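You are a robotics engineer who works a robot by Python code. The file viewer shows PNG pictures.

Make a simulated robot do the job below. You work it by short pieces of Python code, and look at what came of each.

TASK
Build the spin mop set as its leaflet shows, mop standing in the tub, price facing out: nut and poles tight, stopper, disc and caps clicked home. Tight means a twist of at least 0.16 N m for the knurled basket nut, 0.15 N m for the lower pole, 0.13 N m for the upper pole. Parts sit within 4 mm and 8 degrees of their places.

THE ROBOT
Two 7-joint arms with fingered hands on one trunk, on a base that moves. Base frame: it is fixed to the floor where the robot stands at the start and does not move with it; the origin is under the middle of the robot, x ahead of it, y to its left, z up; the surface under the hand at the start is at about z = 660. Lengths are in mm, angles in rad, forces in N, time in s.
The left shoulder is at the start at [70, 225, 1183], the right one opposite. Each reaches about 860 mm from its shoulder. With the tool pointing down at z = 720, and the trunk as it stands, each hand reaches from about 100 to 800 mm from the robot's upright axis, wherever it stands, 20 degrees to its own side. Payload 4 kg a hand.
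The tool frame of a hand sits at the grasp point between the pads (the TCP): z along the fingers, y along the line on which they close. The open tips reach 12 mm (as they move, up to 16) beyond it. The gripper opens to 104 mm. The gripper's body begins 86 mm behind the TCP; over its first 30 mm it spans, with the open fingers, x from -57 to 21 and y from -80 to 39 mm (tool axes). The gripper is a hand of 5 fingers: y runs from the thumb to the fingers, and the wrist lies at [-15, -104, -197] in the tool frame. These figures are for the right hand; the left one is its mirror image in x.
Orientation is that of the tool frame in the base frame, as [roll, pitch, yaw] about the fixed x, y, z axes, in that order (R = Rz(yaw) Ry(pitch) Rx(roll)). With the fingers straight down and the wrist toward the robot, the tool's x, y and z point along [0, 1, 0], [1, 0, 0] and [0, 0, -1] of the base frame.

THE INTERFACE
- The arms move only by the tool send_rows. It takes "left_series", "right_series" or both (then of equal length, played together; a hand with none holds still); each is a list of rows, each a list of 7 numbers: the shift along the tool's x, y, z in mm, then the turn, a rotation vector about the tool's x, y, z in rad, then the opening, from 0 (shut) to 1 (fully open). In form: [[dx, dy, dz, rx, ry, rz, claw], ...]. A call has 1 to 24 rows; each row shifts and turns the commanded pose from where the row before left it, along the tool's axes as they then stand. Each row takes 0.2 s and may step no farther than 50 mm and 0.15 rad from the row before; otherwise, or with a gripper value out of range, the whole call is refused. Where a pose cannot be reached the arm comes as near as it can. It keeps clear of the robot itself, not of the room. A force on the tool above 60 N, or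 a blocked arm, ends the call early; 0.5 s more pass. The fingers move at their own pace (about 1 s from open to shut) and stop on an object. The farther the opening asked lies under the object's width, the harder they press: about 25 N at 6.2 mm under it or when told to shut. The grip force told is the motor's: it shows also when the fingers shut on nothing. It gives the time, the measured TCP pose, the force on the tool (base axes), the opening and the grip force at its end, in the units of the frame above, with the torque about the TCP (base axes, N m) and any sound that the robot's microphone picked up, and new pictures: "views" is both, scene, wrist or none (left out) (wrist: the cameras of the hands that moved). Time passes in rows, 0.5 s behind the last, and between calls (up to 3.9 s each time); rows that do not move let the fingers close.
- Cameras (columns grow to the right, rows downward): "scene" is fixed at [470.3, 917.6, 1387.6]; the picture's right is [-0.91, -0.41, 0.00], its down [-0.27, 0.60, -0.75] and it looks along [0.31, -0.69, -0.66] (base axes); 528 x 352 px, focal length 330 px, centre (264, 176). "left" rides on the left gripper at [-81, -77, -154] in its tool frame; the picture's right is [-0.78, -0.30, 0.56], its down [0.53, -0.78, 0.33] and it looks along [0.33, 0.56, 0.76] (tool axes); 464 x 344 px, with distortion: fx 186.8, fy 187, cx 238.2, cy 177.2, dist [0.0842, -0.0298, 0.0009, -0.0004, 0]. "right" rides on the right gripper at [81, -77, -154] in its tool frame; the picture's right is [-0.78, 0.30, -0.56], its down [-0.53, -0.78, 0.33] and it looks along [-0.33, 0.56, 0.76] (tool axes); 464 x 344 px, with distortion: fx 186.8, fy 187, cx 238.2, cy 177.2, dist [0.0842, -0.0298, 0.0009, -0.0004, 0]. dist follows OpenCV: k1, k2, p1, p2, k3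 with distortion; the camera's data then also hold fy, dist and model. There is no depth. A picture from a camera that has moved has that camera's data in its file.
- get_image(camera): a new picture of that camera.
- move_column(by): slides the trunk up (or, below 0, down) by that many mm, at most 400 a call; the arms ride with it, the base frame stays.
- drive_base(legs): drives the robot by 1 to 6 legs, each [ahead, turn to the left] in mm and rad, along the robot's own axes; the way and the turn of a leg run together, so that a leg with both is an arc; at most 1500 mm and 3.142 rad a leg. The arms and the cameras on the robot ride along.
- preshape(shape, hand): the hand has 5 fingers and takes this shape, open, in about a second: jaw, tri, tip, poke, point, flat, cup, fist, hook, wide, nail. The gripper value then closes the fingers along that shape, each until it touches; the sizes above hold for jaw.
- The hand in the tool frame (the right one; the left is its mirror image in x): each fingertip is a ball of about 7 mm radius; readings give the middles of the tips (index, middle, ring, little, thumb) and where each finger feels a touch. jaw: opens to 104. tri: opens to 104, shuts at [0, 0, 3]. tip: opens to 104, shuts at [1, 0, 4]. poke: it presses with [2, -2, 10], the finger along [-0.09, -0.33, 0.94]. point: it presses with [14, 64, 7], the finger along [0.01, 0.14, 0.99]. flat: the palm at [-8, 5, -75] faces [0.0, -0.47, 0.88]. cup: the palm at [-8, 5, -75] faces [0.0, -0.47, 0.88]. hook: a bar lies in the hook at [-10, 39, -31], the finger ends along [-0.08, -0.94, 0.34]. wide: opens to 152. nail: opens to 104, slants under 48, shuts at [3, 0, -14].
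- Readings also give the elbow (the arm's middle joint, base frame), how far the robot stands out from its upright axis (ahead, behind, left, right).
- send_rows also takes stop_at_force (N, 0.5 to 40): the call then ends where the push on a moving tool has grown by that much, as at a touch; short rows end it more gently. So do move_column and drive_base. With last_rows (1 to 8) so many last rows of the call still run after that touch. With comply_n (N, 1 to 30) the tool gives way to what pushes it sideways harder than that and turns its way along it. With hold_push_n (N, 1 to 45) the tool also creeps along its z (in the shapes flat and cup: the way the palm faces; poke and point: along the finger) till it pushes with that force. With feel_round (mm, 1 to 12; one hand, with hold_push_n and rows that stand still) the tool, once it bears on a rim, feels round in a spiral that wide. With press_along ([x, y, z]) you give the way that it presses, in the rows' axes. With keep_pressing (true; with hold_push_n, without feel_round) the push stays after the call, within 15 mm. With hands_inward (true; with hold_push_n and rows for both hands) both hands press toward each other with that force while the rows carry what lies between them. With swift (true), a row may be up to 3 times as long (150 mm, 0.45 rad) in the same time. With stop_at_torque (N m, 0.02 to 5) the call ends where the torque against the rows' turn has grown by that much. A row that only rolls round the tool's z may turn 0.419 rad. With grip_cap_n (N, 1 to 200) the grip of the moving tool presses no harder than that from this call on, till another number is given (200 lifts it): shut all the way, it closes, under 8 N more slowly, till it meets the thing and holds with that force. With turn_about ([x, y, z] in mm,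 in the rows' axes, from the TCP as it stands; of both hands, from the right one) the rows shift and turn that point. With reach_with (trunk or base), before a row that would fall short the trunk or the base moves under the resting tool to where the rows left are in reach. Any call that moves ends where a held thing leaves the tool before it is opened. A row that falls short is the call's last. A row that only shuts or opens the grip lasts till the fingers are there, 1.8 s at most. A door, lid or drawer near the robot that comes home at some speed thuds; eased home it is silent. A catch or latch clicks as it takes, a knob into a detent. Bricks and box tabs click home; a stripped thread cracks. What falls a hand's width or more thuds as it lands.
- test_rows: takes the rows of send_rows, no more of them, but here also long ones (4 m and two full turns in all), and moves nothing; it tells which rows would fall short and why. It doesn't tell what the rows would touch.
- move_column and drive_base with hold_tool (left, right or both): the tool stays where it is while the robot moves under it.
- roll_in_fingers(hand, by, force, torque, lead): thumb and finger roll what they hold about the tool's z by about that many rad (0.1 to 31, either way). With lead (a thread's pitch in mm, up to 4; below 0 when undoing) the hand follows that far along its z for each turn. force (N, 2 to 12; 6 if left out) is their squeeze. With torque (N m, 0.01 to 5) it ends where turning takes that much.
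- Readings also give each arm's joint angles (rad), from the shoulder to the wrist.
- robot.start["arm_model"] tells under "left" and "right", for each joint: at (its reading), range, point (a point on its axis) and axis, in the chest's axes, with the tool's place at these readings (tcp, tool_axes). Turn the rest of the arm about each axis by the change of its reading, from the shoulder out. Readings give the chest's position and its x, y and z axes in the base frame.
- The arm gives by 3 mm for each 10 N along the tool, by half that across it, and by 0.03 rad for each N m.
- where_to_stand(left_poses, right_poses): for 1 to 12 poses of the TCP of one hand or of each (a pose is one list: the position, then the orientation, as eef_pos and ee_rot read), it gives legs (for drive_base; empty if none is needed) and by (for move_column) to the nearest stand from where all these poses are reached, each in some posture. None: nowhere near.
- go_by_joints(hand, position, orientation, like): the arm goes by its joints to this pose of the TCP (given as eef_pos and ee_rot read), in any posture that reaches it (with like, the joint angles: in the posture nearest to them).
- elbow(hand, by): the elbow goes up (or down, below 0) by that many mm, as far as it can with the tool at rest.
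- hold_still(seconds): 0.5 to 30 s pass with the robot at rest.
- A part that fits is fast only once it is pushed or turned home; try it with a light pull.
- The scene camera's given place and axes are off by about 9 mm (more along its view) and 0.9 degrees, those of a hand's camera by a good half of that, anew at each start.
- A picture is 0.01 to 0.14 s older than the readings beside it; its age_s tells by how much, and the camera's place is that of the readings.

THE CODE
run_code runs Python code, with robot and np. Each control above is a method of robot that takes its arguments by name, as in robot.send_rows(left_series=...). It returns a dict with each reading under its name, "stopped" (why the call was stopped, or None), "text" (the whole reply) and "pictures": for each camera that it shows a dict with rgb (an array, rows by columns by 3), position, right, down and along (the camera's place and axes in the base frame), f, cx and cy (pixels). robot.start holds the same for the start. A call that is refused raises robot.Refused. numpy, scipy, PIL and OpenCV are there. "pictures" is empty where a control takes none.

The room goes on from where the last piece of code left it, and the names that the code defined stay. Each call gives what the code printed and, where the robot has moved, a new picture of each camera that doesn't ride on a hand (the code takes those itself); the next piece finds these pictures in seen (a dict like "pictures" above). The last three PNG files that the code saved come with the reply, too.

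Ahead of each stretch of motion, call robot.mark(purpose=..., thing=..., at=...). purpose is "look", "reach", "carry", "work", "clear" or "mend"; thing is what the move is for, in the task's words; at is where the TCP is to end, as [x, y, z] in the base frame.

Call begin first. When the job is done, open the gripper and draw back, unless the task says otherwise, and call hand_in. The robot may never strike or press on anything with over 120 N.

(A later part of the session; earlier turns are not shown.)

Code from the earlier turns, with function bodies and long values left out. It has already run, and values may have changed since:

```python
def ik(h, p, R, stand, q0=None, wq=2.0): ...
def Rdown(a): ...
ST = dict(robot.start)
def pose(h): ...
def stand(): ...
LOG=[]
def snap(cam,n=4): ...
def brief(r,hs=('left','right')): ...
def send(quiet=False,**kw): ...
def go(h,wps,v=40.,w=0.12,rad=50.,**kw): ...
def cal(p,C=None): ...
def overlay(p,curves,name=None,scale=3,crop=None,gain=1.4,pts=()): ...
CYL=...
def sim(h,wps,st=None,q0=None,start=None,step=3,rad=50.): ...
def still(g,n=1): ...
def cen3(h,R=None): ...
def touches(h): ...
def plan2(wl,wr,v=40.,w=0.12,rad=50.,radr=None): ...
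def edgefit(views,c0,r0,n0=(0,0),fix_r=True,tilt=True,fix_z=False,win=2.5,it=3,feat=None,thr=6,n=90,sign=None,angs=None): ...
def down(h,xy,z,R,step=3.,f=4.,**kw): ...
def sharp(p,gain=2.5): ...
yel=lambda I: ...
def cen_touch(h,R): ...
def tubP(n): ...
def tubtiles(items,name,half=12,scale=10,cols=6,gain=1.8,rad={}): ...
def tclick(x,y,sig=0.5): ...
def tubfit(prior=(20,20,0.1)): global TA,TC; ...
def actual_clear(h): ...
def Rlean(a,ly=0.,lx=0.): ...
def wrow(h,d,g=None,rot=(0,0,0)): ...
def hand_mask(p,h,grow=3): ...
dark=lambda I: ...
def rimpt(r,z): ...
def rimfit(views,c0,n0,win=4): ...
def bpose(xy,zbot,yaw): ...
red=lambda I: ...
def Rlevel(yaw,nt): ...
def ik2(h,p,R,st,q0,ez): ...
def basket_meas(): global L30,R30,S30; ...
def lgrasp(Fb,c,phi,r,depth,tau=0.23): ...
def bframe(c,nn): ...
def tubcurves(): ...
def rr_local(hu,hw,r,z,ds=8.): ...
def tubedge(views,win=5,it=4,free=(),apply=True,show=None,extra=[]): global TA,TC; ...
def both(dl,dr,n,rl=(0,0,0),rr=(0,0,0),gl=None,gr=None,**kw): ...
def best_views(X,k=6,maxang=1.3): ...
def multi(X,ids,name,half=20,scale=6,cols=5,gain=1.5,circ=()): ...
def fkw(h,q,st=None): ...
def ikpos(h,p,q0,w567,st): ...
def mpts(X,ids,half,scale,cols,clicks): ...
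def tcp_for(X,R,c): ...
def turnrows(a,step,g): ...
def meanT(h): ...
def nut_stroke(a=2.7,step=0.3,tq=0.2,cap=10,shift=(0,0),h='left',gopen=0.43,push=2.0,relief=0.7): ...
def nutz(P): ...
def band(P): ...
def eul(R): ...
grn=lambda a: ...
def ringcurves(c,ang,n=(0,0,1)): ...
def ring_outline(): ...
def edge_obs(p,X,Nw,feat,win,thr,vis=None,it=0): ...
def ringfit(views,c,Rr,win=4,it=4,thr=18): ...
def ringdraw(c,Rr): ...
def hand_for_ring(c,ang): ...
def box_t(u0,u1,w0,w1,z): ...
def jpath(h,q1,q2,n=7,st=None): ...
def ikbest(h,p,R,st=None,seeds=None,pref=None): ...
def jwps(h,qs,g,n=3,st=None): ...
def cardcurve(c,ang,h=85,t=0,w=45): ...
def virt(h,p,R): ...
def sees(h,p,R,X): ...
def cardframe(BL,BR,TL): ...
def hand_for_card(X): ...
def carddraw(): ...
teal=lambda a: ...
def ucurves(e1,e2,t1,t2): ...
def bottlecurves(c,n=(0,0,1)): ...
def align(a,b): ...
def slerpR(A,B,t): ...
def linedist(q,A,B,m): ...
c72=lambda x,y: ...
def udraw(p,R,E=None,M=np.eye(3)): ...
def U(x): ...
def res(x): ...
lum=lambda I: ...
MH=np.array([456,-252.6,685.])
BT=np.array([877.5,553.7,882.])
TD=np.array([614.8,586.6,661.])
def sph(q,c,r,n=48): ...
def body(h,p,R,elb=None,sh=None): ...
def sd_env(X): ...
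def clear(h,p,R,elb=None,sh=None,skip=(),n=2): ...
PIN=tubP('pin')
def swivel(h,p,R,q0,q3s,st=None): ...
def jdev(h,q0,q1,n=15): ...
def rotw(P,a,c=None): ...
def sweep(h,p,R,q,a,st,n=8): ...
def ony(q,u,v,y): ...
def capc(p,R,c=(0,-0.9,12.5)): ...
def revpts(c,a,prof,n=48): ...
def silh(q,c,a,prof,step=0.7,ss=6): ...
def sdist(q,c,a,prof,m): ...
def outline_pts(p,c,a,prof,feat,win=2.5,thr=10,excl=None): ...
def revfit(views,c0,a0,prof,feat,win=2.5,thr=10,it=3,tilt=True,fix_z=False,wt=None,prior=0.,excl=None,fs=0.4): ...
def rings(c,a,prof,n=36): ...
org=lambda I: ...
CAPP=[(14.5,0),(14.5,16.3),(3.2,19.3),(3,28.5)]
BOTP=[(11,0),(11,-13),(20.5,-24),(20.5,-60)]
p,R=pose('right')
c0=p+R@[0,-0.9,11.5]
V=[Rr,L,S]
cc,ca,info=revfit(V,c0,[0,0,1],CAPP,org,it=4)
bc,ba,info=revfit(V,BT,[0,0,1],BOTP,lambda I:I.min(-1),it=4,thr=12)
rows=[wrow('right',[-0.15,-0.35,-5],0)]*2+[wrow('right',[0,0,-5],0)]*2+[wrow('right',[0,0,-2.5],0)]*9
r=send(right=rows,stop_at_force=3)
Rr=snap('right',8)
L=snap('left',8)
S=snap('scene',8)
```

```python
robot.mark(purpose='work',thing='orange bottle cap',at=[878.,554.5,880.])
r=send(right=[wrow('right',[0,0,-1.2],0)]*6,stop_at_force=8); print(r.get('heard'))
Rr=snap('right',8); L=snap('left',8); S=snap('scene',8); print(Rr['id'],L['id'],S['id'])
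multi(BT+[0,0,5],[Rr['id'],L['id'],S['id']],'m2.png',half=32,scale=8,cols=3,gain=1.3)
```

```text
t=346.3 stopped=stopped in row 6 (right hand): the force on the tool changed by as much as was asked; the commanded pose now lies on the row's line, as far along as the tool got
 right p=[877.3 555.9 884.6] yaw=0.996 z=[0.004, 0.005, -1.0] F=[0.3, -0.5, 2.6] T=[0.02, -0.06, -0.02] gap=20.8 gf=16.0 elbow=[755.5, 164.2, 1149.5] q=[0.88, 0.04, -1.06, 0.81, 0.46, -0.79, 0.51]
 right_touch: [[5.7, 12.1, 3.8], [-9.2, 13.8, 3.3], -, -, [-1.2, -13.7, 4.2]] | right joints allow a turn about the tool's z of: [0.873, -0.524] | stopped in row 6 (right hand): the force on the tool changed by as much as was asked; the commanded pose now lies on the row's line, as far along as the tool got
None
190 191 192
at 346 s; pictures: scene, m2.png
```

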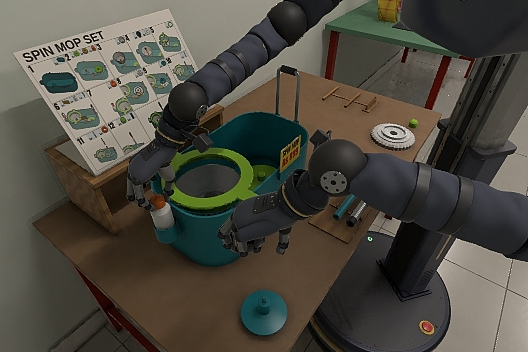

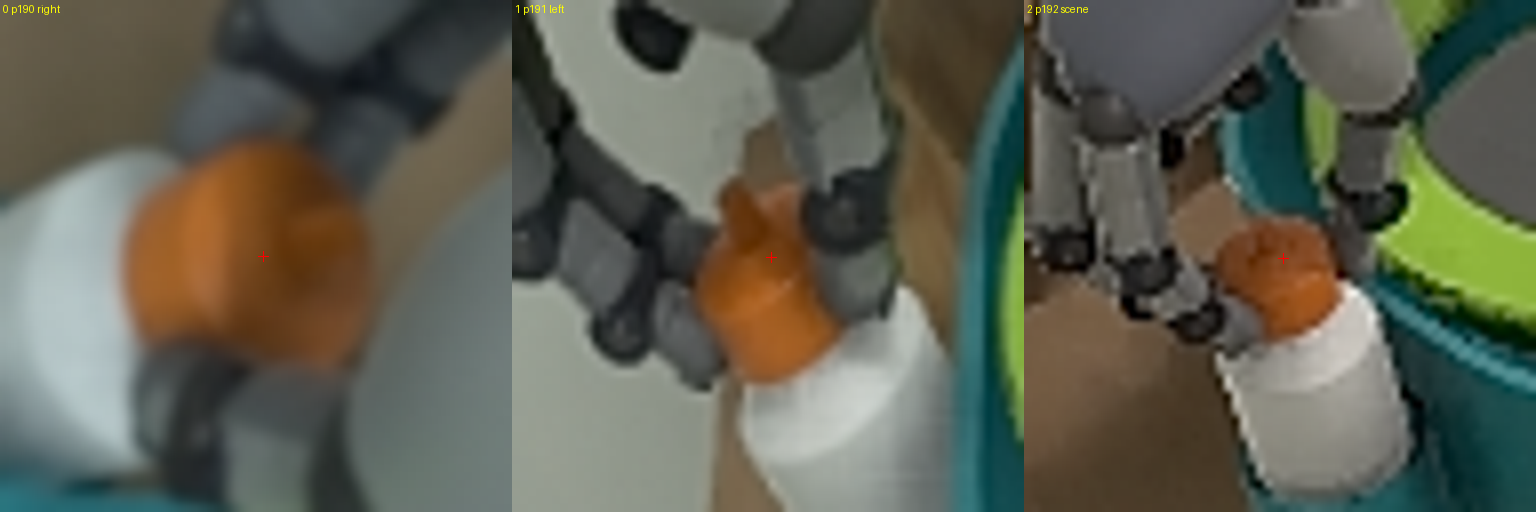

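```python
print(r['text'][-900:])
for v in (L,S,Rr):
    q=cal(v)
    b1,a2,i2=revfit([v],[877.5,553.7,882.5],[0,0,1],[(15,-17.5),(20.5,-24),(20.5,-45)],lambda I:I.min(-1),it=4,thr=12,tilt=False,fix_z=True)
    best=[]
    for z in np.arange(867,877,0.5):
        m=outline_pts(v,np.r_[b1[:2],872],np.array([0,0,1.]),CAPP,org,2.5,10)
        best.append((round(float(np.mean(np.minimum(np.abs(sdist(q,np.r_[b1[:2],z],np.array([0,0,1.]),CAPP,m)),1))),3),z))
    print(v['cam'],b1,i2,sorted(best)[:3])
multi(BT+[0,0,-5],[178,185,191,186,192],'m2.png',half=22,scale=11,cols=3,gain=1.2)
```

```text
5, 2.6]
right_wrist_torque: [0.02, -0.06, -0.02]
right_finger_gap: 20.8
right_grasp_force: 16.0
right_shape: tri
right_fingertips: [[8.0, 15.2, 4.1], [-9.8, 18.5, 3.6], [-25.4, -5.1, -65.7], [-37.6, -5.3, -70.5], [-1.0, -19.0, 3.2]]
right_touch: [[5.7, 12.1, 3.8], [-9.2, 13.8, 3.3], -, -, [-1.2, -13.7, 4.2]]
right_joint angles: [0.881, 0.04, -1.056, 0.812, 0.461, -0.794, 0.51]
right_elbow: [755.5, 164.2, 1149.5]
right joints allow a turn about the tool's z of: [0.873, -0.524]
trunk travel left (down, up): [-848.0, 92.0]
robot x, y, heading: [359.1, 119.1, 0.7]
stands out: [734.0, 270.0, 498.0, 308.0]
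chest position: [358.7, 121.3, 1353.6]
chest axes: [[0.7658, 0.6431, 0.0007], [-0.6431, 0.7658, -0.0001], [-0.0007, -0.0004, 1.0]]
stopped in row 6 (right hand): the force on the tool changed by as much as was asked; the commanded pose now lies on the row's line, as far along as the tool got
left [878.12 554.97 882.5 ] [(39, 0.34, 0.34)] [(0.272, np.float64(872.5)), (0.318, np.float64(873.0)), (0.321, np.float64(872.0))]
scene [879.89 553.55 882.5 ] [(34, 0.41, 0.3)] [(0.39, np.float64(871.0)), (0.396, np.float64(870.5)), (0.418, np.float64(871.5))]
right [877.95 554.51 882.5 ] [(39, 0.21, 0.04)] [(0.692, np.float64(874.0)), (0.704, np.float64(874.5)), (0.715, np.float64(873.5))]
at 346 s; pictures: m2.png
```

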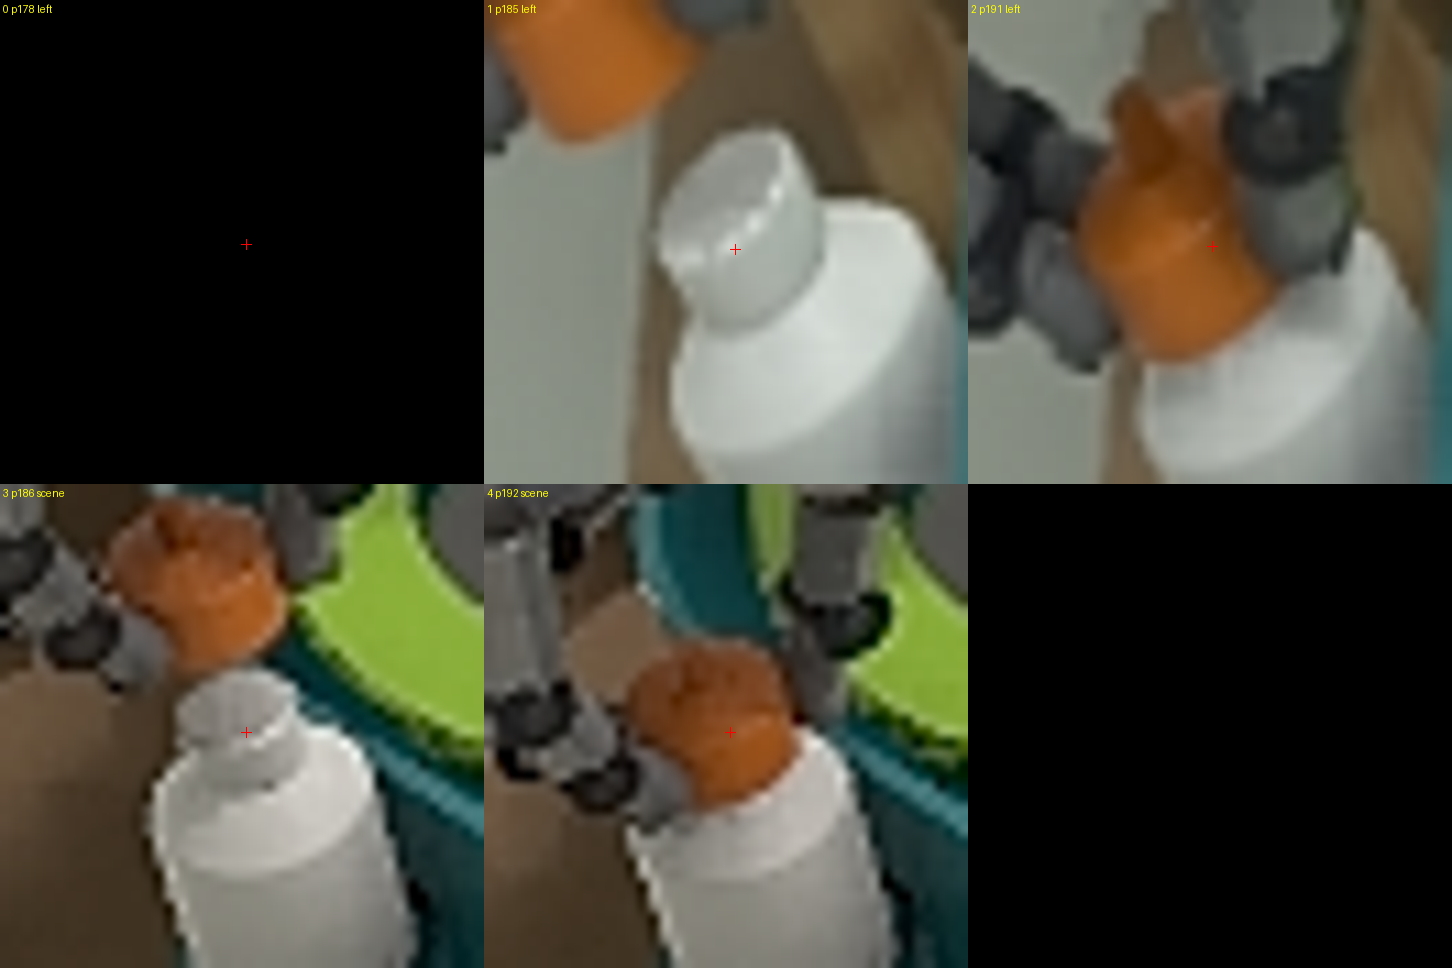

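```python
ST.pop('heard',None)
r=send(right=[wrow('right',[0,0,-1.3],0)]*7,stop_at_force=12.5,grip_cap_n=25); print(r.get('heard'))
Rr=snap('right',8); L=snap('left',8); S=snap('scene',8); print(Rr['id'],L['id'],S['id'])
multi(BT+[0,0,-5],[190,191,192,Rr['id'],L['id'],S['id']],'m2.png',half=22,scale=11,cols=3,gain=1.2)
```

```text
t=348.2 stopped=None
 right p=[877.8 555.4 882. ] yaw=0.997 z=[0.007, 0.009, -1.0] F=[-0.7, -1.2, 12.4] T=[-0.05, -0.02, 0.04] gap=19.5 gf=25.0 elbow=[753.6, 168.7, 1146.4] q=[0.88, 0.03, -1.05, 0.79, 0.46, -0.78, 0.5]
 right_touch: [[6.8, 10.9, 3.8], [-8.4, 14.3, 3.4], -, -, [-1.0, -14.1, 3.4]] | right joints allow a turn about the tool's z of: [0.698, -0.524] | heard: snap
snap
193 194 195
at 348 s; pictures: scene, m2.png
```

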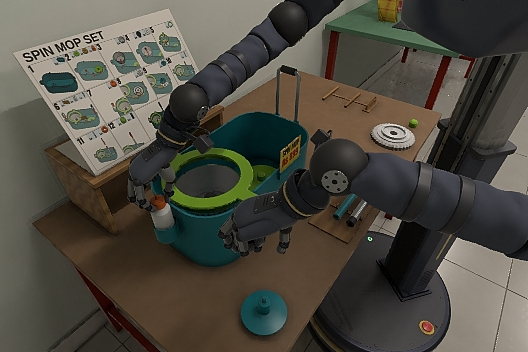

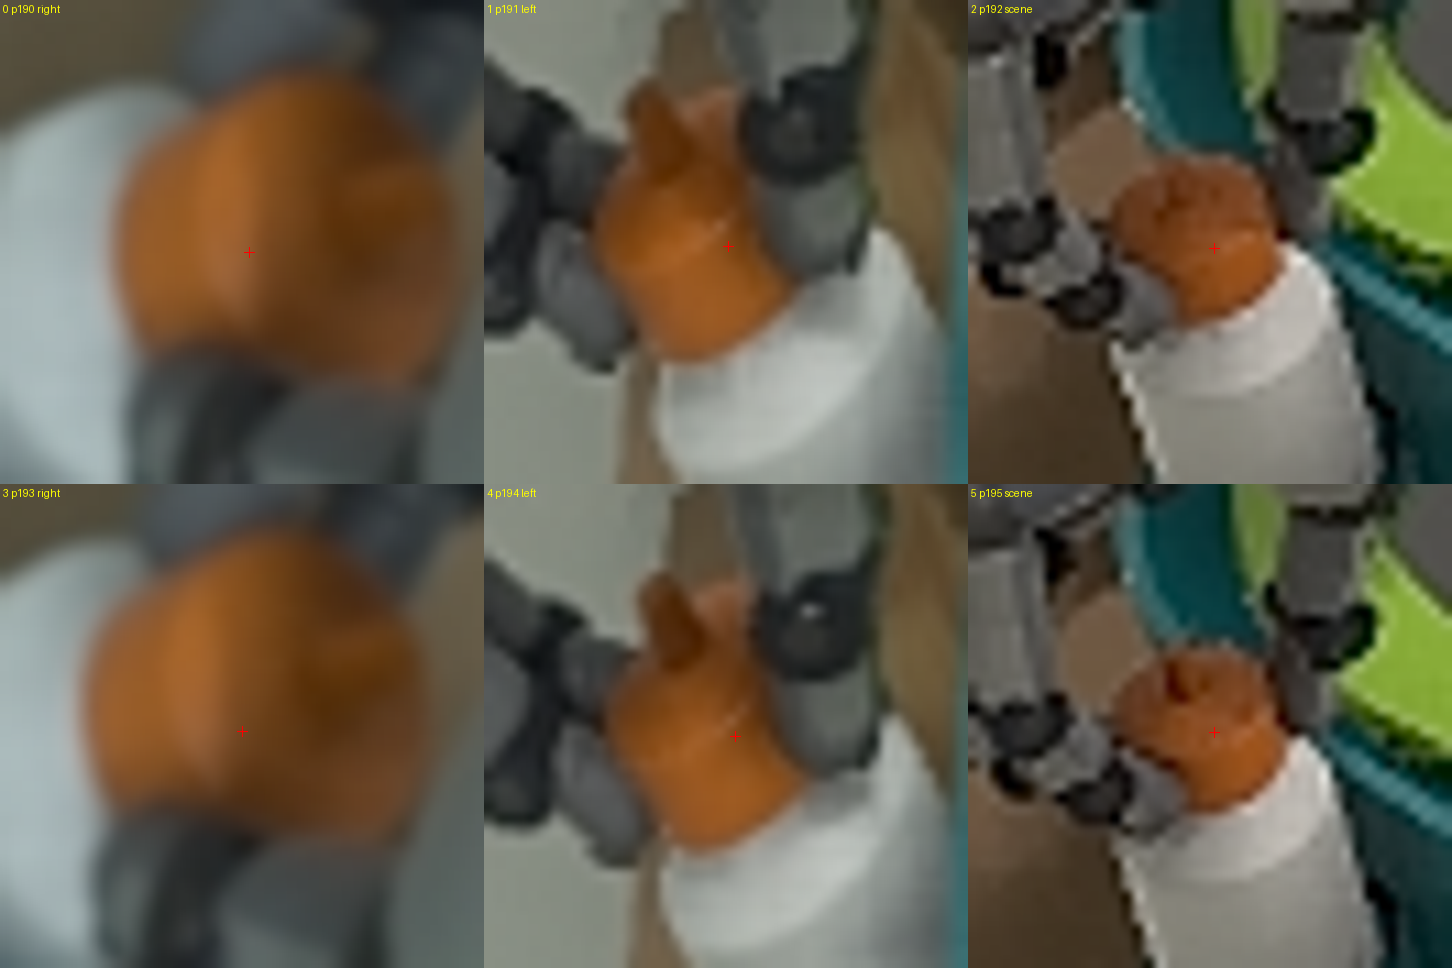

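```python
Xt=TD+[0,0,40]
bv=best_views(Xt,30,1.5); print(bv)
ids=[194]+[i for _,i,_ in bv if i<180][:4]+[168]
multi(Xt,ids,'m.png',half=42,scale=6,cols=3,gain=1.6)
```

```text
[(np.float64(1.95), 30, 'right'), (np.float64(2.0), 123, 'left'), (np.float64(2.0), 130, 'left'), (np.float64(2.0), 133, 'left'), (np.float64(2.0), 135, 'left'), (np.float64(2.0), 136, 'left'), (np.float64(2.0), 137, 'left'), (np.float64(2.0), 138, 'left'), (np.float64(2.0), 139, 'left'), (np.float64(2.0), 140, 'left'), (np.float64(2.0), 142, 'left'), (np.float64(2.08), 191, 'left'), (np.float64(2.09), 185, 'left'), (np.float64(2.09), 188, 'left'), (np.float64(2.09), 194, 'left'), (np.float64(2.24), 25, 'left'), (np.float64(2.24), 31, 'left'), (np.float64(2.24), 34, 'left'), (np.float64(2.24), 36, 'left'), (np.float64(2.24), 42, 'left'), (np.float64(2.24), 47, 'left'), (np.float64(2.24), 58, 'left'), (np.float64(2.24), 61, 'left'), (np.float64(2.24), 64, 'left'), (np.float64(2.24), 67, 'left'), (np.float64(2.25), 45, 'right'), (np.float64(2.29), 44, 'right'), (np.float64(2.34), 0, 'scene'), (np.float64(2.34), 3, 'scene'), (np.float64(2.34), 6, 'scene')]
at 348 s; pictures: m.png
```

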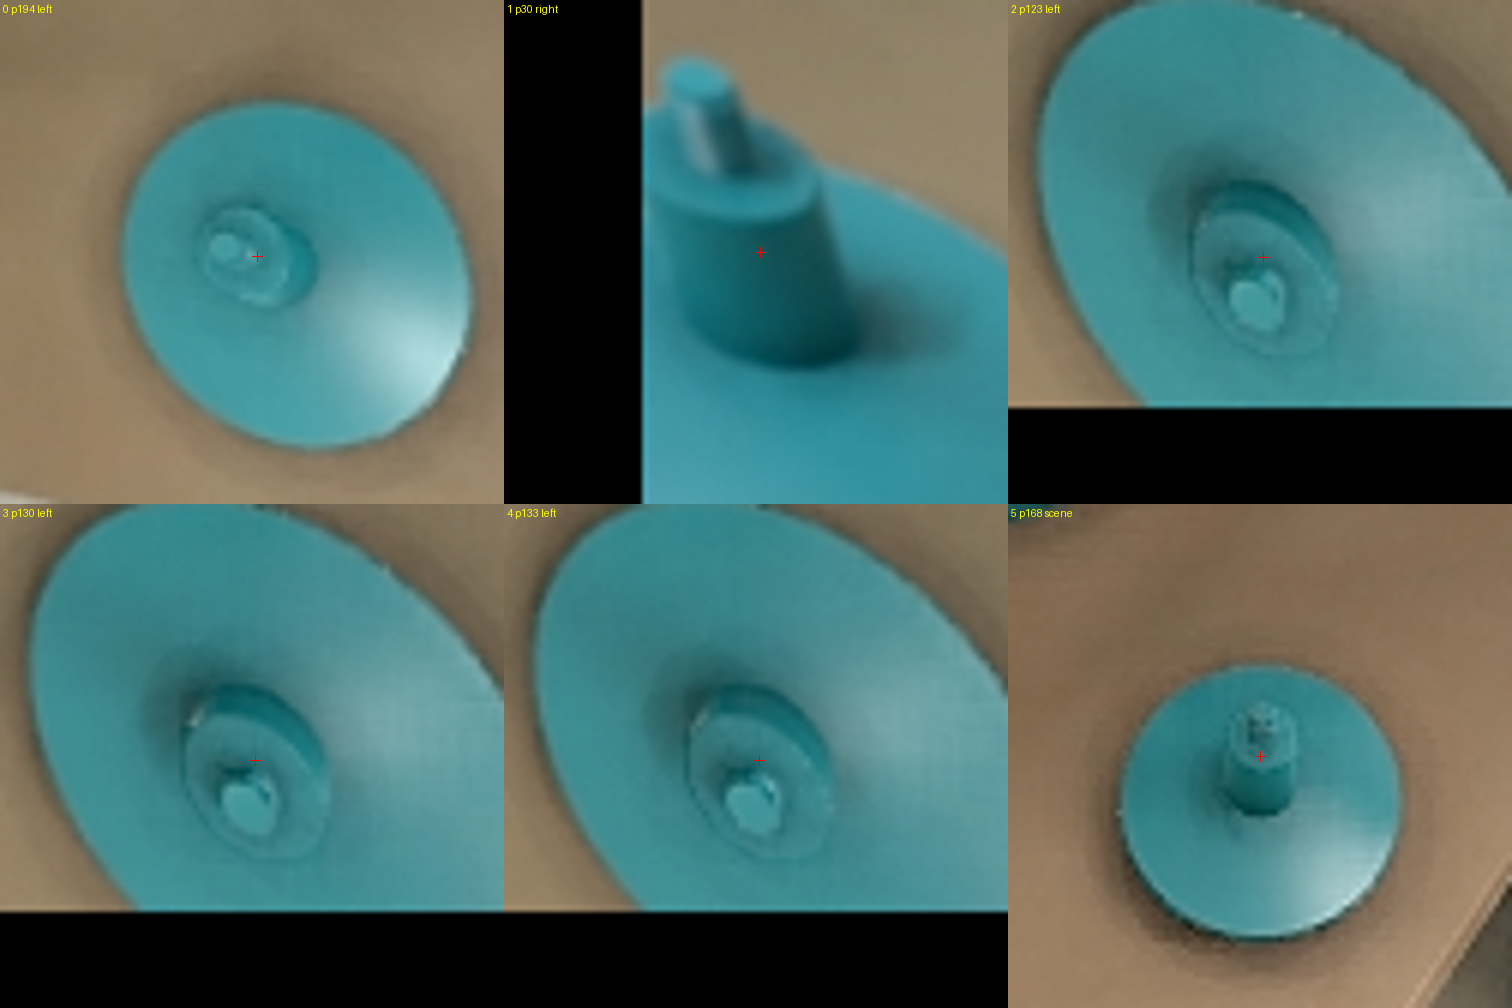

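```python
teal=lambda I:(I[...,1]+I[...,2])/2-I[...,0]
c,n,r_,e,k=edgefit([LOG[i] for i in (194,123,168,25,45)],TD+[0,0,14],54,fix_r=False,tilt=False,feat=teal,thr=10,win=4); print(c,r_,e,k)
TEAL=[(r_,c[2]-661-3),(r_,c[2]-661),(13,26),(13,56),(5,56),(5,71)]
c0=np.r_[c[:2],661]
multi(Xt,[194,30,45,25,44,168],'m.png',half=42,scale=6,cols=3,gain=1.6,circ=rings(c0,[0,0,1.],TEAL))
```

```text
[614.29 587.04 672.65] 52.37595627661227 0.7135206277574595 [90, 61, 90, 90, 0]
at 348 s; pictures: m.png
```

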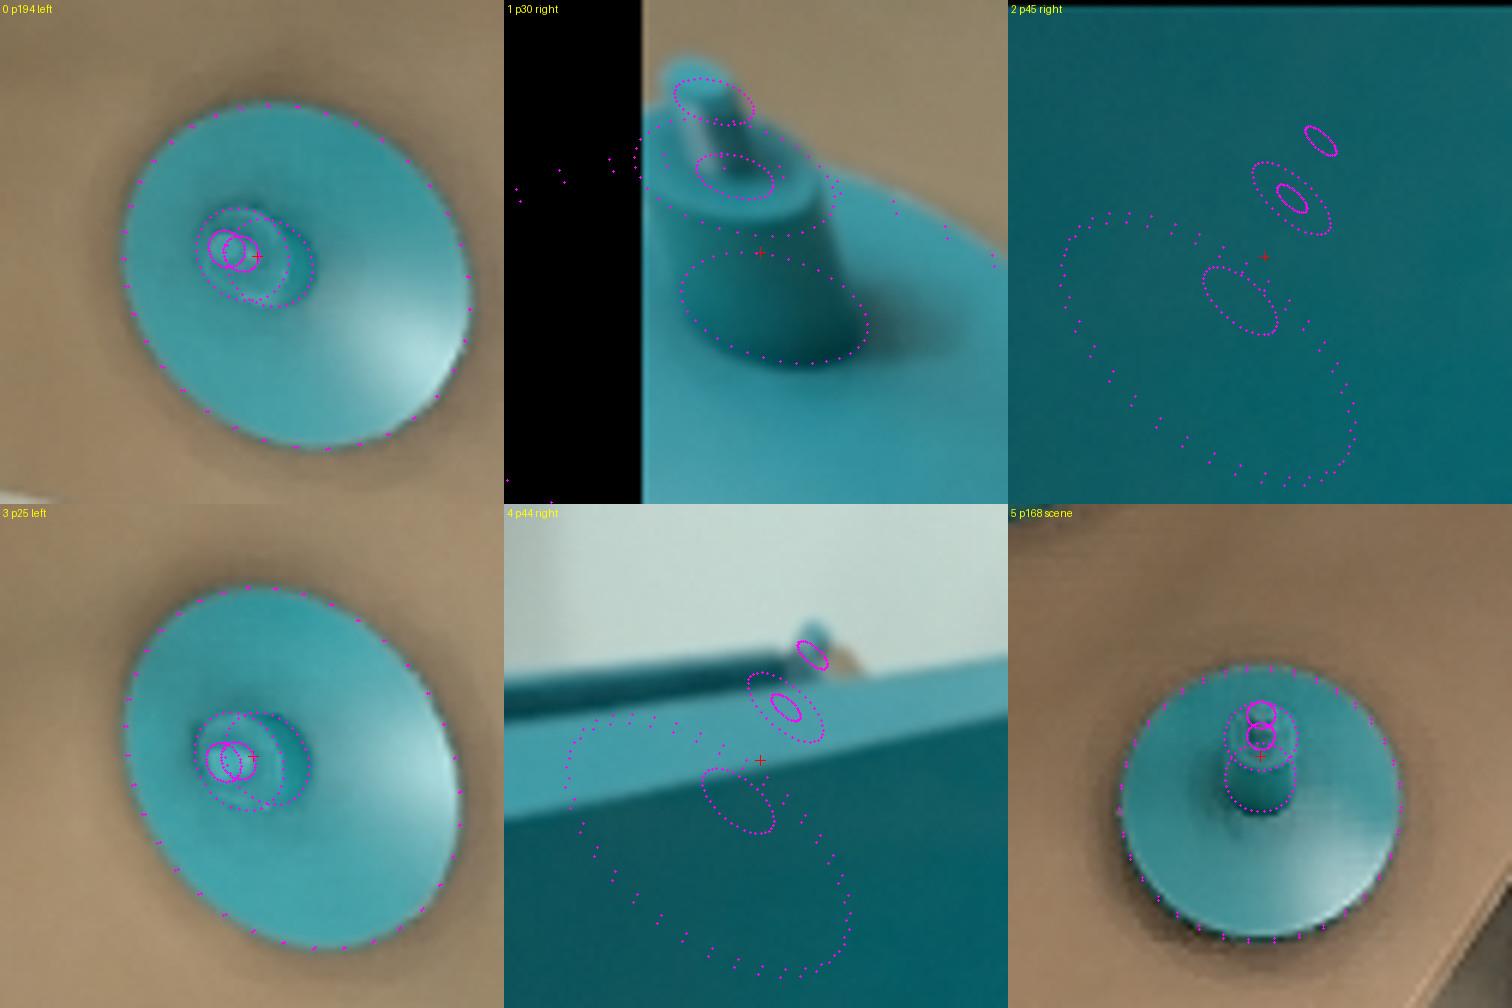

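```python
TEAL=[(52.3,9),(52.3,11.6),(12.5,24),(12.5,57),(4.5,57),(4.5,73)]; TD=np.array([614.4,587.,661.])
Pt=np.r_[PIN[:2],765]
for ly in (-0.4,-0.2,0,0.2):
    row=[]
    for y in np.arange(-2.2,-0.19,0.2):
        c=clear('left',Pt,Rlean(y,ly),skip=('table',))[0]; row.append('%.1f:%d %s/%s'%(y,c[0],c[1][:2],c[2][:2]))
    print(ly,' | '.join(row))
CYL['pole']=(PIN.copy(),12,1040)
def clear_nf(h,p,R,elb=None,sh=None,skip=(),n=2):
    N,X,r=body(h,np.array(p,float),R,elb,sh); best=[]
    for k,d in sd_env(X).items():
        if k in skip: continue
        d=d-r; i=d.argmin(); best.append((round(float(d[i])),N[i],k))
    return sorted(best)[:n]
Ph=np.r_[PIN[:2],760]
for h,sg in (('right',1),('left',-1)):
  for ly in (0.45,0.6,0.75):
    res_=sorted([(clear(h,Ph,Rlean(y,sg*ly,lx),skip=('table',))[0],round(y,2),lx) for y in np.arange(-3.1,3.1,0.1) for lx in (0,0.15,-0.15)],reverse=True)[:5]
    print(h,ly,[(c,float(y),lx) for c,y,lx in res_])
CYL.pop('pole')
print(Rlean(0,0,0.3)@[-15,-104,-197])
```

```text
-0.4 -2.2:16 fl/tu | -2.0:21 fl/tu | -1.8:27 pa/tu | -1.6:23 fl/ri | -1.4:11 fl/ri | -1.2:3 fl/ri | -1.0:0 fl/ri | -0.8:0 fl/ri | -0.6:4 fl/ri | -0.4:12 fl/ri | -0.2:-4 wr/ca
-0.2 -2.2:40 fl/tu | -2.0:43 pa/tu | -1.8:35 fl/ri | -1.6:27 fl/ri | -1.4:21 fl/ri | -1.2:19 fl/ri | -1.0:19 fl/ri | -0.8:23 ca/ca | -0.6:27 wr/ca | -0.4:15 wr/ca | -0.2:8 wr/ca
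0 -2.2:45 fl/ri | -2.0:38 fl/ri | -1.8:28 ca/ca | -1.6:14 ca/ca | -1.4:5 ca/ca | -1.2:0 ca/ca | -1.0:-1 ca/ca | -0.8:16 ca/ca | -0.6:22 wr/ca | -0.4:17 wr/ca | -0.2:14 wr/ca
0.2 -2.2:30 ca/ri | -2.0:15 ca/ca | -1.8:-5 ca/ca | -1.6:-20 ca/ca | -1.4:-16 ca/ca | -1.2:-12 ca/ca | -1.0:1 ca/ca | -0.8:16 wr/ca | -0.6:13 wr/ca | -0.4:13 wr/ca | -0.2:21 wr/ca
right 0.45 [((4, 'palm', 'pole'), 3.0, 0.15), ((4, 'palm', 'pole'), 2.9, 0.15), ((4, 'palm', 'pole'), 2.8, 0.15), ((4, 'palm', 'pole'), 2.7, 0.15), ((4, 'palm', 'pole'), 2.6, 0.15)]
right 0.6 [((11, 'palm', 'pole'), 2.5, 0.15), ((11, 'palm', 'pole'), 2.4, 0.15), ((8, 'flange', 'tub'), 2.3, 0.15), ((8, 'flange', 'ring'), -2.3, 0.15), ((7, 'palm', 'ring'), 2.6, 0.15)]
right 0.75 [((0, 'palm', 'ring'), 2.6, 0.15), ((-1, 'flange', 'tub'), 2.5, 0.15), ((-1, 'flange', 'ring'), -2.3, 0.15), ((-2, 'palm', 'ring'), 2.8, 0), ((-3, 'yoke', 'tub'), -2.1, 0)]
left 0.45 [((4, 'palm', 'pole'), 3.0, 0.15), ((4, 'palm', 'pole'), 1.6, 0.15), ((4, 'palm', 'pole'), 1.5, 0.15), ((4, 'palm', 'pole'), 1.4, 0.15), ((4, 'palm', 'pole'), 1.3, 0.15)]
left 0.6 [((11, 'palm', 'pole'), -1.3, 0.15), ((11, 'palm', 'pole'), -1.4, 0.15), ((11, 'palm', 'pole'), -1.5, 0.15), ((8, 'palm', 'pole'), -1.6, 0), ((7, 'flange', 'tub'), -1.6, 0.15)]
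left 0.75 [((6, 'flange', 'ring'), -1.3, 0.15), ((-2, 'yoke', 'tub'), -1.5, 0), ((-2, 'flange', 'tub'), -1.4, 0.15), ((-6, 'flange', 'ring'), -0.1, 0), ((-6, 'flange', 'ring'), -1.2, 0.15)]
[-41.14 -15.   218.94]
at 348 s; pictures: none, as the robot has not moved
```

```python
CYL['bottle']=(np.array([877.5,554.,0]),22,902)
LYT=-0.18
for y in (-2.0,-1.8,-0.6):
    R=Rlean(y,LYT); q,e,pts=ik('left',Pt,R,(360,122,0,1352),[0.7,0.5,-0.7,1.3,1.3,-1.2,-0.8],wq=1.0)
    print(y,'e=%.0f'%e,q,pts[3].round(0),clear('left',Pt,R,pts[3],pts[1],skip=('table',),n=3))
RT=Rlean(0.5,LYT); pT=tcp_for(TD+[0,0,46],RT,[0.3,-1.0,3.5]); print(pT)
qL=sim('left',[(pT+[0,0,70],RT,0.45),(pT,RT,0.45)],step=3)
qL=sim('left',[(pT+[0,0,80],RT,0.45),([605,595,1010],Rlean(0.0,LYT),0)],step=3,q0=qL,start=(pT,RT))
sweep('left',np.array([605,595,1010.]),Rlean(0.0,LYT),qL,-0.7,stand())
p,R=pose('right')
qR=sim('right',[(p+[0,0,55],R,0.45),([887,330,1005],Rdown(0.6),0.7)],step=3)
sweep('right',np.array([887,330,1005.]),Rdown(0.6),qR,-0.7,stand())
LYM=0.12
for hd in (0,-0.2):
  for ym in (-0.7,-1.2):
    print('--',hd,ym); RM=Rlean(ym,LYM); st=(360,122,hd,1352)
    sim('right',[([680,-290,900],Rlean((ym-0.1)/2,LYM/2),1),(MH+[20,-5,90],RM,1),(MH+[0,0,11],RM,1)],st=st,q0=qR,start=(rotw([887,330,1005],hd-0.7),Rdown(hd-0.1)),step=4)
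```

```text
-2.0 e=0 [ 0.65  0.14 -0.91  0.71  1.32 -1.36 -1.7 ] [ 639.  379. 1098.] [(44, 'flange', 'ring'), (45, 'palm', 'tub'), (56, 'fing', 'U')]
-1.8 e=0 [ 0.59  0.22 -0.88  0.85  1.33 -1.26 -1.51] [ 621.  403. 1088.] [(35, 'flange', 'ring'), (46, 'palm', 'tub'), (56, 'fing', 'U')]
-0.6 e=0 [ 0.11  0.3  -0.58  1.43  0.61 -0.75 -0.18] [ 481.  435. 1037.] [(19, 'fore', 'card'), (32, 'flange', 'ring'), (54, 'fing', 'tub')]
[615.12 587.77 710.5 ]
[621. 597. 925.] e=0 [ 0.26  0.65 -0.56  1.85  0.55 -1.06  0.24] elb [ 209.  540. 1099.] [(156, 'fing', 'tub'), (170, 'fing', 'ring')]
[617. 591. 833.] e=0 [ 0.16  0.56 -0.54  1.61  0.51 -0.82  0.27] elb [ 208.  505. 1074.] [(123, 'fing', 'teal'), (124, 'fing', 'tub')]
[615. 588. 721.] e=0 [ 0.19  0.42 -0.61  1.18  0.6  -0.48  0.16] elb [ 243.  482. 1057.] [(22, 'fing', 'teal'), (77, 'fing', 'table')]
[615. 588. 710.] e=0 [ 0.21  0.41 -0.63  1.12  0.62 -0.44  0.13] elb [ 249.  481. 1056.] [(16, 'fing', 'teal'), (67, 'fing', 'table')]
[615. 588. 710.] e=0 [ 0.21  0.41 -0.63  1.12  0.62 -0.44  0.13] elb [ 249.  481. 1056.] [(16, 'fing', 'teal'), (67, 'fing', 'table')]
[614. 588. 804.] e=0 [ 0.16  0.54 -0.56  1.51  0.59 -0.71  0.24] elb [ 210.  501. 1071.] [(94, 'fing', 'teal'), (126, 'fing', 'tub')]
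[609. 592. 925.] e=0 [ 0.28  0.75 -0.56  1.78  0.93 -0.95  0.05] elb [ 192.  559. 1120.] [(160, 'fing', 'tub'), (171, 'fing', 'tabF')]
[ 605.  595. 1010.] e=0 [ 0.43  0.84 -0.52  1.86  1.18 -1.14 -0.09] elb [ 199.  591. 1152.] [(220, 'fing', 'tub'), (224, 'fing', 'tabF')]
left sweep [(220, 'fing', 'tub'), (192, 'fing', 'bottle'), (164, 'fing', 'bottle'), (148, 'fing', 'bottle'), (140, 'fing', 'bottle'), (151, 'fing', 'bottle'), (169, 'fing', 'ring'), (169, 'fing', 'ring')]
[878. 555. 882.] e=0 [ 0.88  0.03 -1.05  0.78  0.46 -0.78  0.5 ] elb [ 751.  167. 1151.] [(11, 'fing', 'bottle'), (51, 'thumb', 'ring')]
[879. 516. 948.] e=0 [ 0.86  0.21 -1.02  1.21  0.42 -1.06  0.64] elb [ 784.  115. 1148.] [(65, 'fing', 'bottle'), (92, 'elbow', 'Ugrip')]
[884. 407. 982.] e=0 [ 0.72  0.49 -0.94  1.68  0.36 -1.32  0.86] elb [ 804.   18. 1136.] [(80, 'elbow', 'Ugrip'), (92, 'elbow', 'U')]
[ 887.  330. 1005.] e=0 [ 0.62  0.67 -0.86  1.93  0.37 -1.45  0.99] elb [ 808.  -46. 1143.] [(107, 'fore', 'Ugrip'), (119, 'fore', 'U')]
right sweep [(107, 'fore', 'Ugrip'), (117, 'fore', 'Ugrip'), (111, 'fing', 'leaf'), (93, 'fing', 'leaf'), (70, 'thumb', 'U'), (61, 'thumb', 'U'), (76, 'thumb', 'U'), (108, 'thumb', 'Ugrip')]
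-- 0 -0.7
[ 898.  -60. 1005.] e=0 [ 0.62  0.68 -0.85  1.94  0.37 -1.45  0.99] elb [ 596. -298. 1142.] [(108, 'thumb', 'Ugrip'), (109, 'thumb', 'U')]
[ 812. -151.  964.] e=0 [ 0.29  1.02 -0.77  2.16  0.32 -1.26  1.21] elb [ 497. -377. 1179.] [(144, 'cam', 'Ugrip'), (156, 'cam', 'U')]
[ 709. -259.  914.] e=0 [-0.14  1.45 -0.77  2.19  0.02 -0.88  1.79] elb [ 437. -429. 1298.] [(228, 'cam', 'Ugrip'), (234, 'cam', 'U')]
[ 580. -274.  838.] e=0 [-0.43  1.39 -0.95  2.1  -0.53 -0.98  2.39] elb [ 409. -425. 1280.] [(188, 'fing', 'cstand'), (195, 'fing', 'table')]
[ 467. -255.  738.] e=0 [-0.56  1.05 -1.05  1.75 -0.85 -1.05  2.68] elb [ 344. -381. 1195.] [(95, 'fing', 'table'), (140, 'fing', 'cstand')]
[ 456. -253.  696.] e=0 [-0.52  0.94 -1.07  1.57 -0.92 -0.99  2.73] elb [ 335. -359. 1165.] [(53, 'fing', 'table'), (130, 'fing', 'cstand')]
-- 0 -1.2
[ 898.  -60. 1005.] e=0 [ 0.62  0.68 -0.85  1.94  0.37 -1.45  0.99] elb [ 596. -298. 1142.] [(108, 'thumb', 'Ugrip'), (109, 'thumb', 'U')]
[ 812. -151.  964.] e=0 [ 0.29  0.98 -0.76  2.16  0.27 -1.35  1.29] elb [ 500. -369. 1169.] [(139, 'cam', 'Ugrip'), (151, 'cam', 'U')]
[ 709. -259.  914.] e=0 [-0.14  1.37 -0.72  2.21  0.07 -1.09  1.86] elb [ 433. -424. 1271.] [(213, 'cam', 'Ugrip'), (220, 'cam', 'U')]
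[ 580. -274.  838.] e=0 [-0.45  1.27 -0.85  2.14 -0.32 -1.23  2.44] elb [ 393. -414. 1246.] [(190, 'fing', 'cstand'), (196, 'fing', 'table')]
[ 467. -255.  738.] e=0 [-0.57  0.94 -0.93  1.81 -0.54 -1.26  2.76] elb [ 328. -360. 1170.] [(95, 'fing', 'table'), (139, 'fing', 'cstand')]
[ 456. -253.  696.] e=0 [-0.53  0.84 -0.95  1.63 -0.59 -1.19  2.79] elb [ 322. -337. 1145.] [(53, 'fing', 'table'), (129, 'fing', 'cstand')]
-- -0.2 -0.7
[ 851. -164. 1005.] e=0 [ 0.62  0.68 -0.85  1.94  0.37 -1.45  0.99] elb [ 507. -336. 1143.] [(173, 'cam', 'Ugrip'), (185, 'cam', 'U')]
[ 759. -232.  948.] e=0 [ 0.3   1.   -0.79  2.09  0.32 -1.17  1.15] elb [ 399. -391. 1174.] [(200, 'cam', 'Ugrip'), (211, 'cam', 'U')]
[ 640. -284.  875.] e=0 [-0.16  1.26 -0.74  2.1  -0.03 -0.85  1.61] elb [ 319. -415. 1236.] [(226, 'fing', 'cstand'), (232, 'fing', 'table')]
[ 511. -263.  796.] e=0 [-0.55  1.13 -0.75  2.   -0.59 -0.88  2.13] elb [ 259. -386. 1215.] [(153, 'fing', 'table'), (164, 'fing', 'cstand')]
[ 456. -253.  696.] e=0 [-0.55  0.87 -0.8   1.6  -0.9  -0.75  2.36] elb [ 233. -330. 1153.] [(53, 'fing', 'table'), (130, 'fing', 'cstand')]
-- -0.2 -1.2
[ 851. -164. 1005.] e=0 [ 0.62  0.68 -0.85  1.94  0.37 -1.45  0.99] elb [ 507. -336. 1143.] [(173, 'cam', 'Ugrip'), (185, 'cam', 'U')]
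[ 759. -232.  948.] e=0 [ 0.29  0.95 -0.78  2.1   0.26 -1.29  1.26] elb [ 404. -381. 1161.] [(193, 'cam', 'Ugrip'), (203, 'cam', 'U')]
[ 640. -284.  875.] e=0 [-0.14  1.15 -0.73  2.13 -0.04 -1.13  1.77] elb [ 319. -401. 1204.] [(224, 'fing', 'cstand'), (232, 'fing', 'table')]
[ 511. -263.  796.] e=0 [-0.48  1.   -0.77  2.03 -0.42 -1.23  2.27] elb [ 257. -362. 1177.] [(153, 'fing', 'table'), (159, 'fing', 'cstand')]
[ 456. -253.  696.] e=0 [-0.48  0.78 -0.83  1.64 -0.62 -1.09  2.49] elb [ 240. -309. 1128.] [(53, 'fing', 'table'), (129, 'fing', 'cstand')]
at 348 s; pictures: none, as the robot has not moved
```

```python
robot.mark(purpose='clear',thing='orange bottle cap',at=[887.,330.,1005.])
r=send(right=[wrow('right',[0,-0.5,6.5],0),wrow('right',[0,0,0],0.42)],quiet=True); brief(r,('right',))
p,R=pose('right')
robot.mark(purpose='reach',thing='teal disc',at=[float(v) for v in pT])
wr=[(p+[0,0,65],R,0.42),([887,330,1008],Rdown(0.65),0.7)]
wl=[(pT+[0,0,90],RT,0.5),(pT+[0,0,35],RT,0.45)]
rl,rr_=plan2(wl,wr)
r=send(left=rl,right=rr_)
L=snap('left',6); S=snap('scene',6); Rr=snap('right',4); print(L['id'],S['id'],Rr['id'])
c,n,r_,e,k=edgefit([L],TD+[0,0,11.3],52.3,tilt=False,fix_z=True,feat=teal,thr=10,win=3); print(c,e,k)
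overlay(L,rings(TD,[0,0,1.],TEAL),'l.png',4,crop=(170,130,380,320))
multi(BT+[0,0,-5],[S['id'],Rr['id']],'m2.png',half=22,scale=11,cols=2,gain=1.2)
```

```text
t=349.9 stopped=None
 right p=[878.3 553.  879.8] yaw=0.995 z=[0.003, -0.0, -1.0] F=[-0.9, 0.7, -0.6] T=[-0.05, -0.01, 0.03] gap=44.0 gf=0.1 elbow=[751.3, 165.7, 1150.7] q=[0.88, 0.04, -1.05, 0.8, 0.46, -0.79, 0.5]
 right joints allow a turn about the tool's z of: [0.873, -0.524]
t=352.3 stopped=None
 left p=[615.8 587.1 745.4] yaw=0.505 z=[0.084, -0.155, -0.984] F=[-0.5, -0.1, -0.1] T=[0.03, -0.01, -0.02] gap=46.5 gf=0.0 elbow=[232.7, 483.3, 1055.2] q=[0.16, 0.45, -0.57, 1.3, 0.54, -0.57, 0.22]
 right p=[ 887.   329.2 1006.7] yaw=0.655 z=[-0.004, 0.001, -1.0] F=[-0.5, -0.7, 0.1] T=[0.02, 0.01, 0.02] gap=72.6 gf=0.1 elbow=[816.4, -50.8, 1151.5] q=[0.63, 0.7, -0.87, 1.95, 0.41, -1.41, 0.96]
 left joints allow a turn about the tool's z of: [0.349, -1.222] | right joints allow a turn about the tool's z of: [0.873, -3.84]
196 197 198
[614.82 587.83 672.3 ] 0.9719156045213941 [80]
at 352 s; pictures: scene, l.png, m2.png
```

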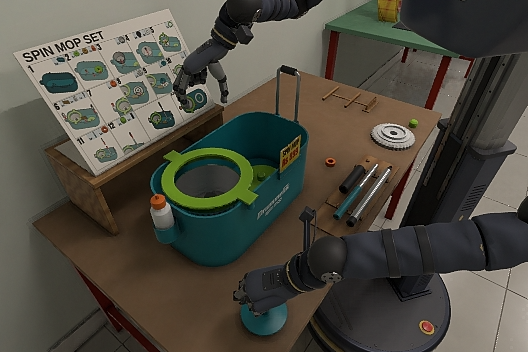

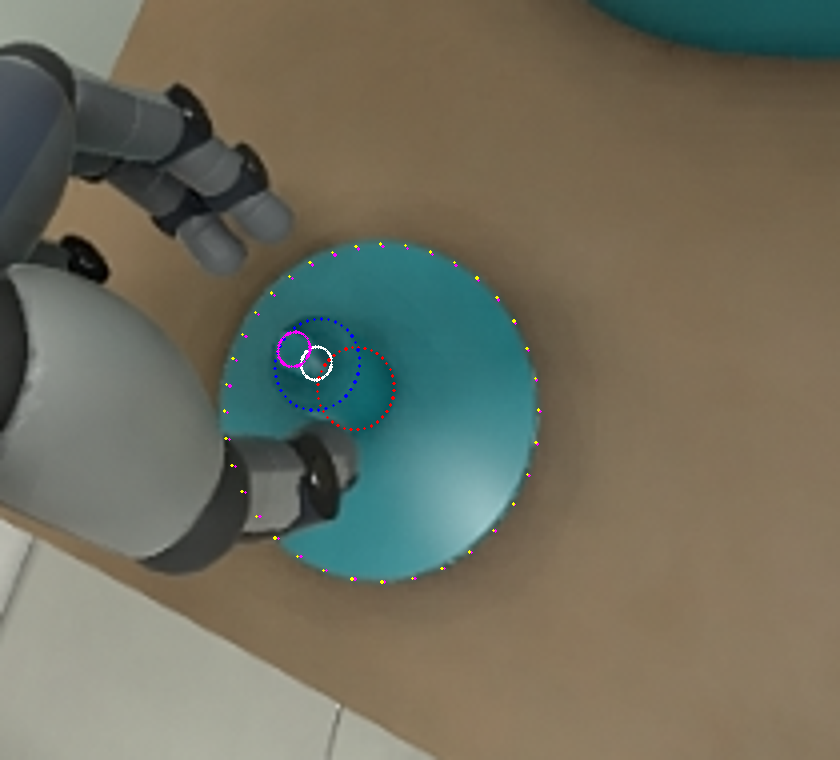

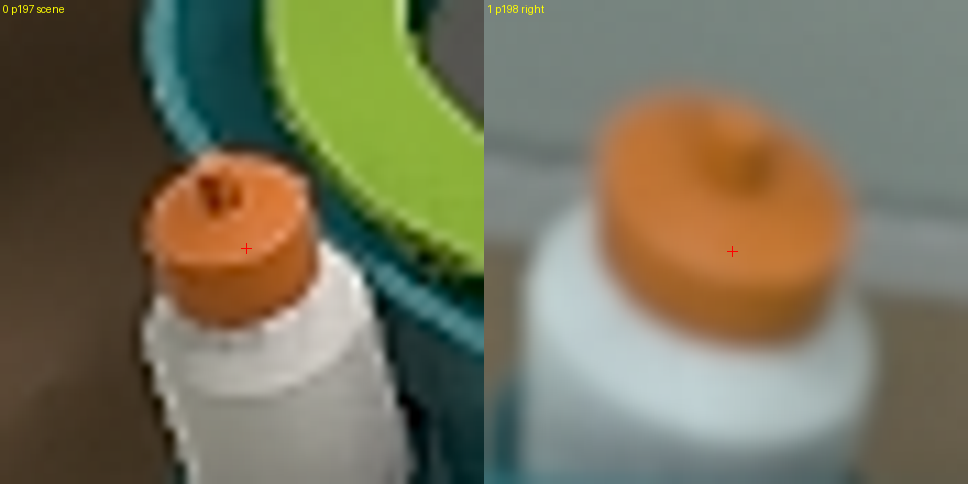

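```python
pT=tcp_for(np.r_[614.7,587.5,707.5],RT,[0.3,-1.0,3.5])
r=go('left',[(pT,RT,0.4)],v=20,quiet=True)
r=send(left=still(0,1),grip_cap_n=22)
robot.mark(purpose='carry',thing='teal disc',at=[float(v) for v in Pt])
r=go('left',[(pT+[0,0,80],RT,0),([605,595,1010],Rlean(0.0,LYT),0)],v=42)
L=snap('left',6); S=snap('scene',6); print(L['id'],S['id'])
p,R=pose('left'); TE_t=RT.T@(np.r_[614.7,587.5,661]-pT); TA_t=RT.T@[0,0,1.]
cc,ca,info=revfit([L,S],p+R@TE_t,R@TA_t,TEAL,teal,it=3); print(cc,ca,info,R.T@(cc-p),TE_t)
overlay(L,rings(cc,ca,TEAL),'l.png',4,crop=(170,130,380,320))
sweep('right',*pose('right'),np.array(ST['right_joint angles']),-0.7,stand())
```

```text
t=355.1 stopped=None
 left p=[615.2 589.2 712.7] yaw=0.499 z=[0.089, -0.158, -0.983] F=[0.0, 0.2, -0.6] T=[-0.01, -0.01, 0.0] gap=20.6 gf=9.7 elbow=[247.5, 482.2, 1055.5] q=[0.2, 0.42, -0.62, 1.14, 0.62, -0.45, 0.14]
 left_touch: [-, [4.8, 8.9, 5.2], -, -, [0.2, -15.0, 3.0]] | left joints allow a turn about the tool's z of: [0.175, -1.047]
t=357.4 stopped=None
 left p=[ 606.2  593.3 1009.3] yaw=-0.005 z=[-0.0, -0.175, -0.985] F=[-0.4, -0.2, -0.7] T=[-0.01, 0.02, -0.01] gap=17.3 gf=22.6 elbow=[197.7, 597.8, 1154.5] q=[0.43, 0.85, -0.54, 1.87, 1.18, -1.13, -0.08]
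 left_touch: [[-7.0, 11.3, 3.2], [5.5, 10.9, 7.3], -, -, [-0.3, -12.8, 3.4]] | left joints allow a turn about the tool's z of: [2.967, -1.571]
199 200
[603.99 591.   960.32] [-0.    0.02  1.  ] [(192, 0.14, 0.04), (90, 0.18, 0.12)] [ 6.3  -2.23 48.63] [ 8.62 -1.   49.25]
right sweep [(113, 'fore', 'Ugrip'), (122, 'fore', 'Ugrip'), (113, 'fing', 'leaf'), (95, 'fing', 'leaf'), (70, 'thumb', 'U'), (63, 'thumb', 'U'), (78, 'thumb', 'U'), (109, 'thumb', 'Ugrip')]
at 357 s; pictures: scene, l.png
```

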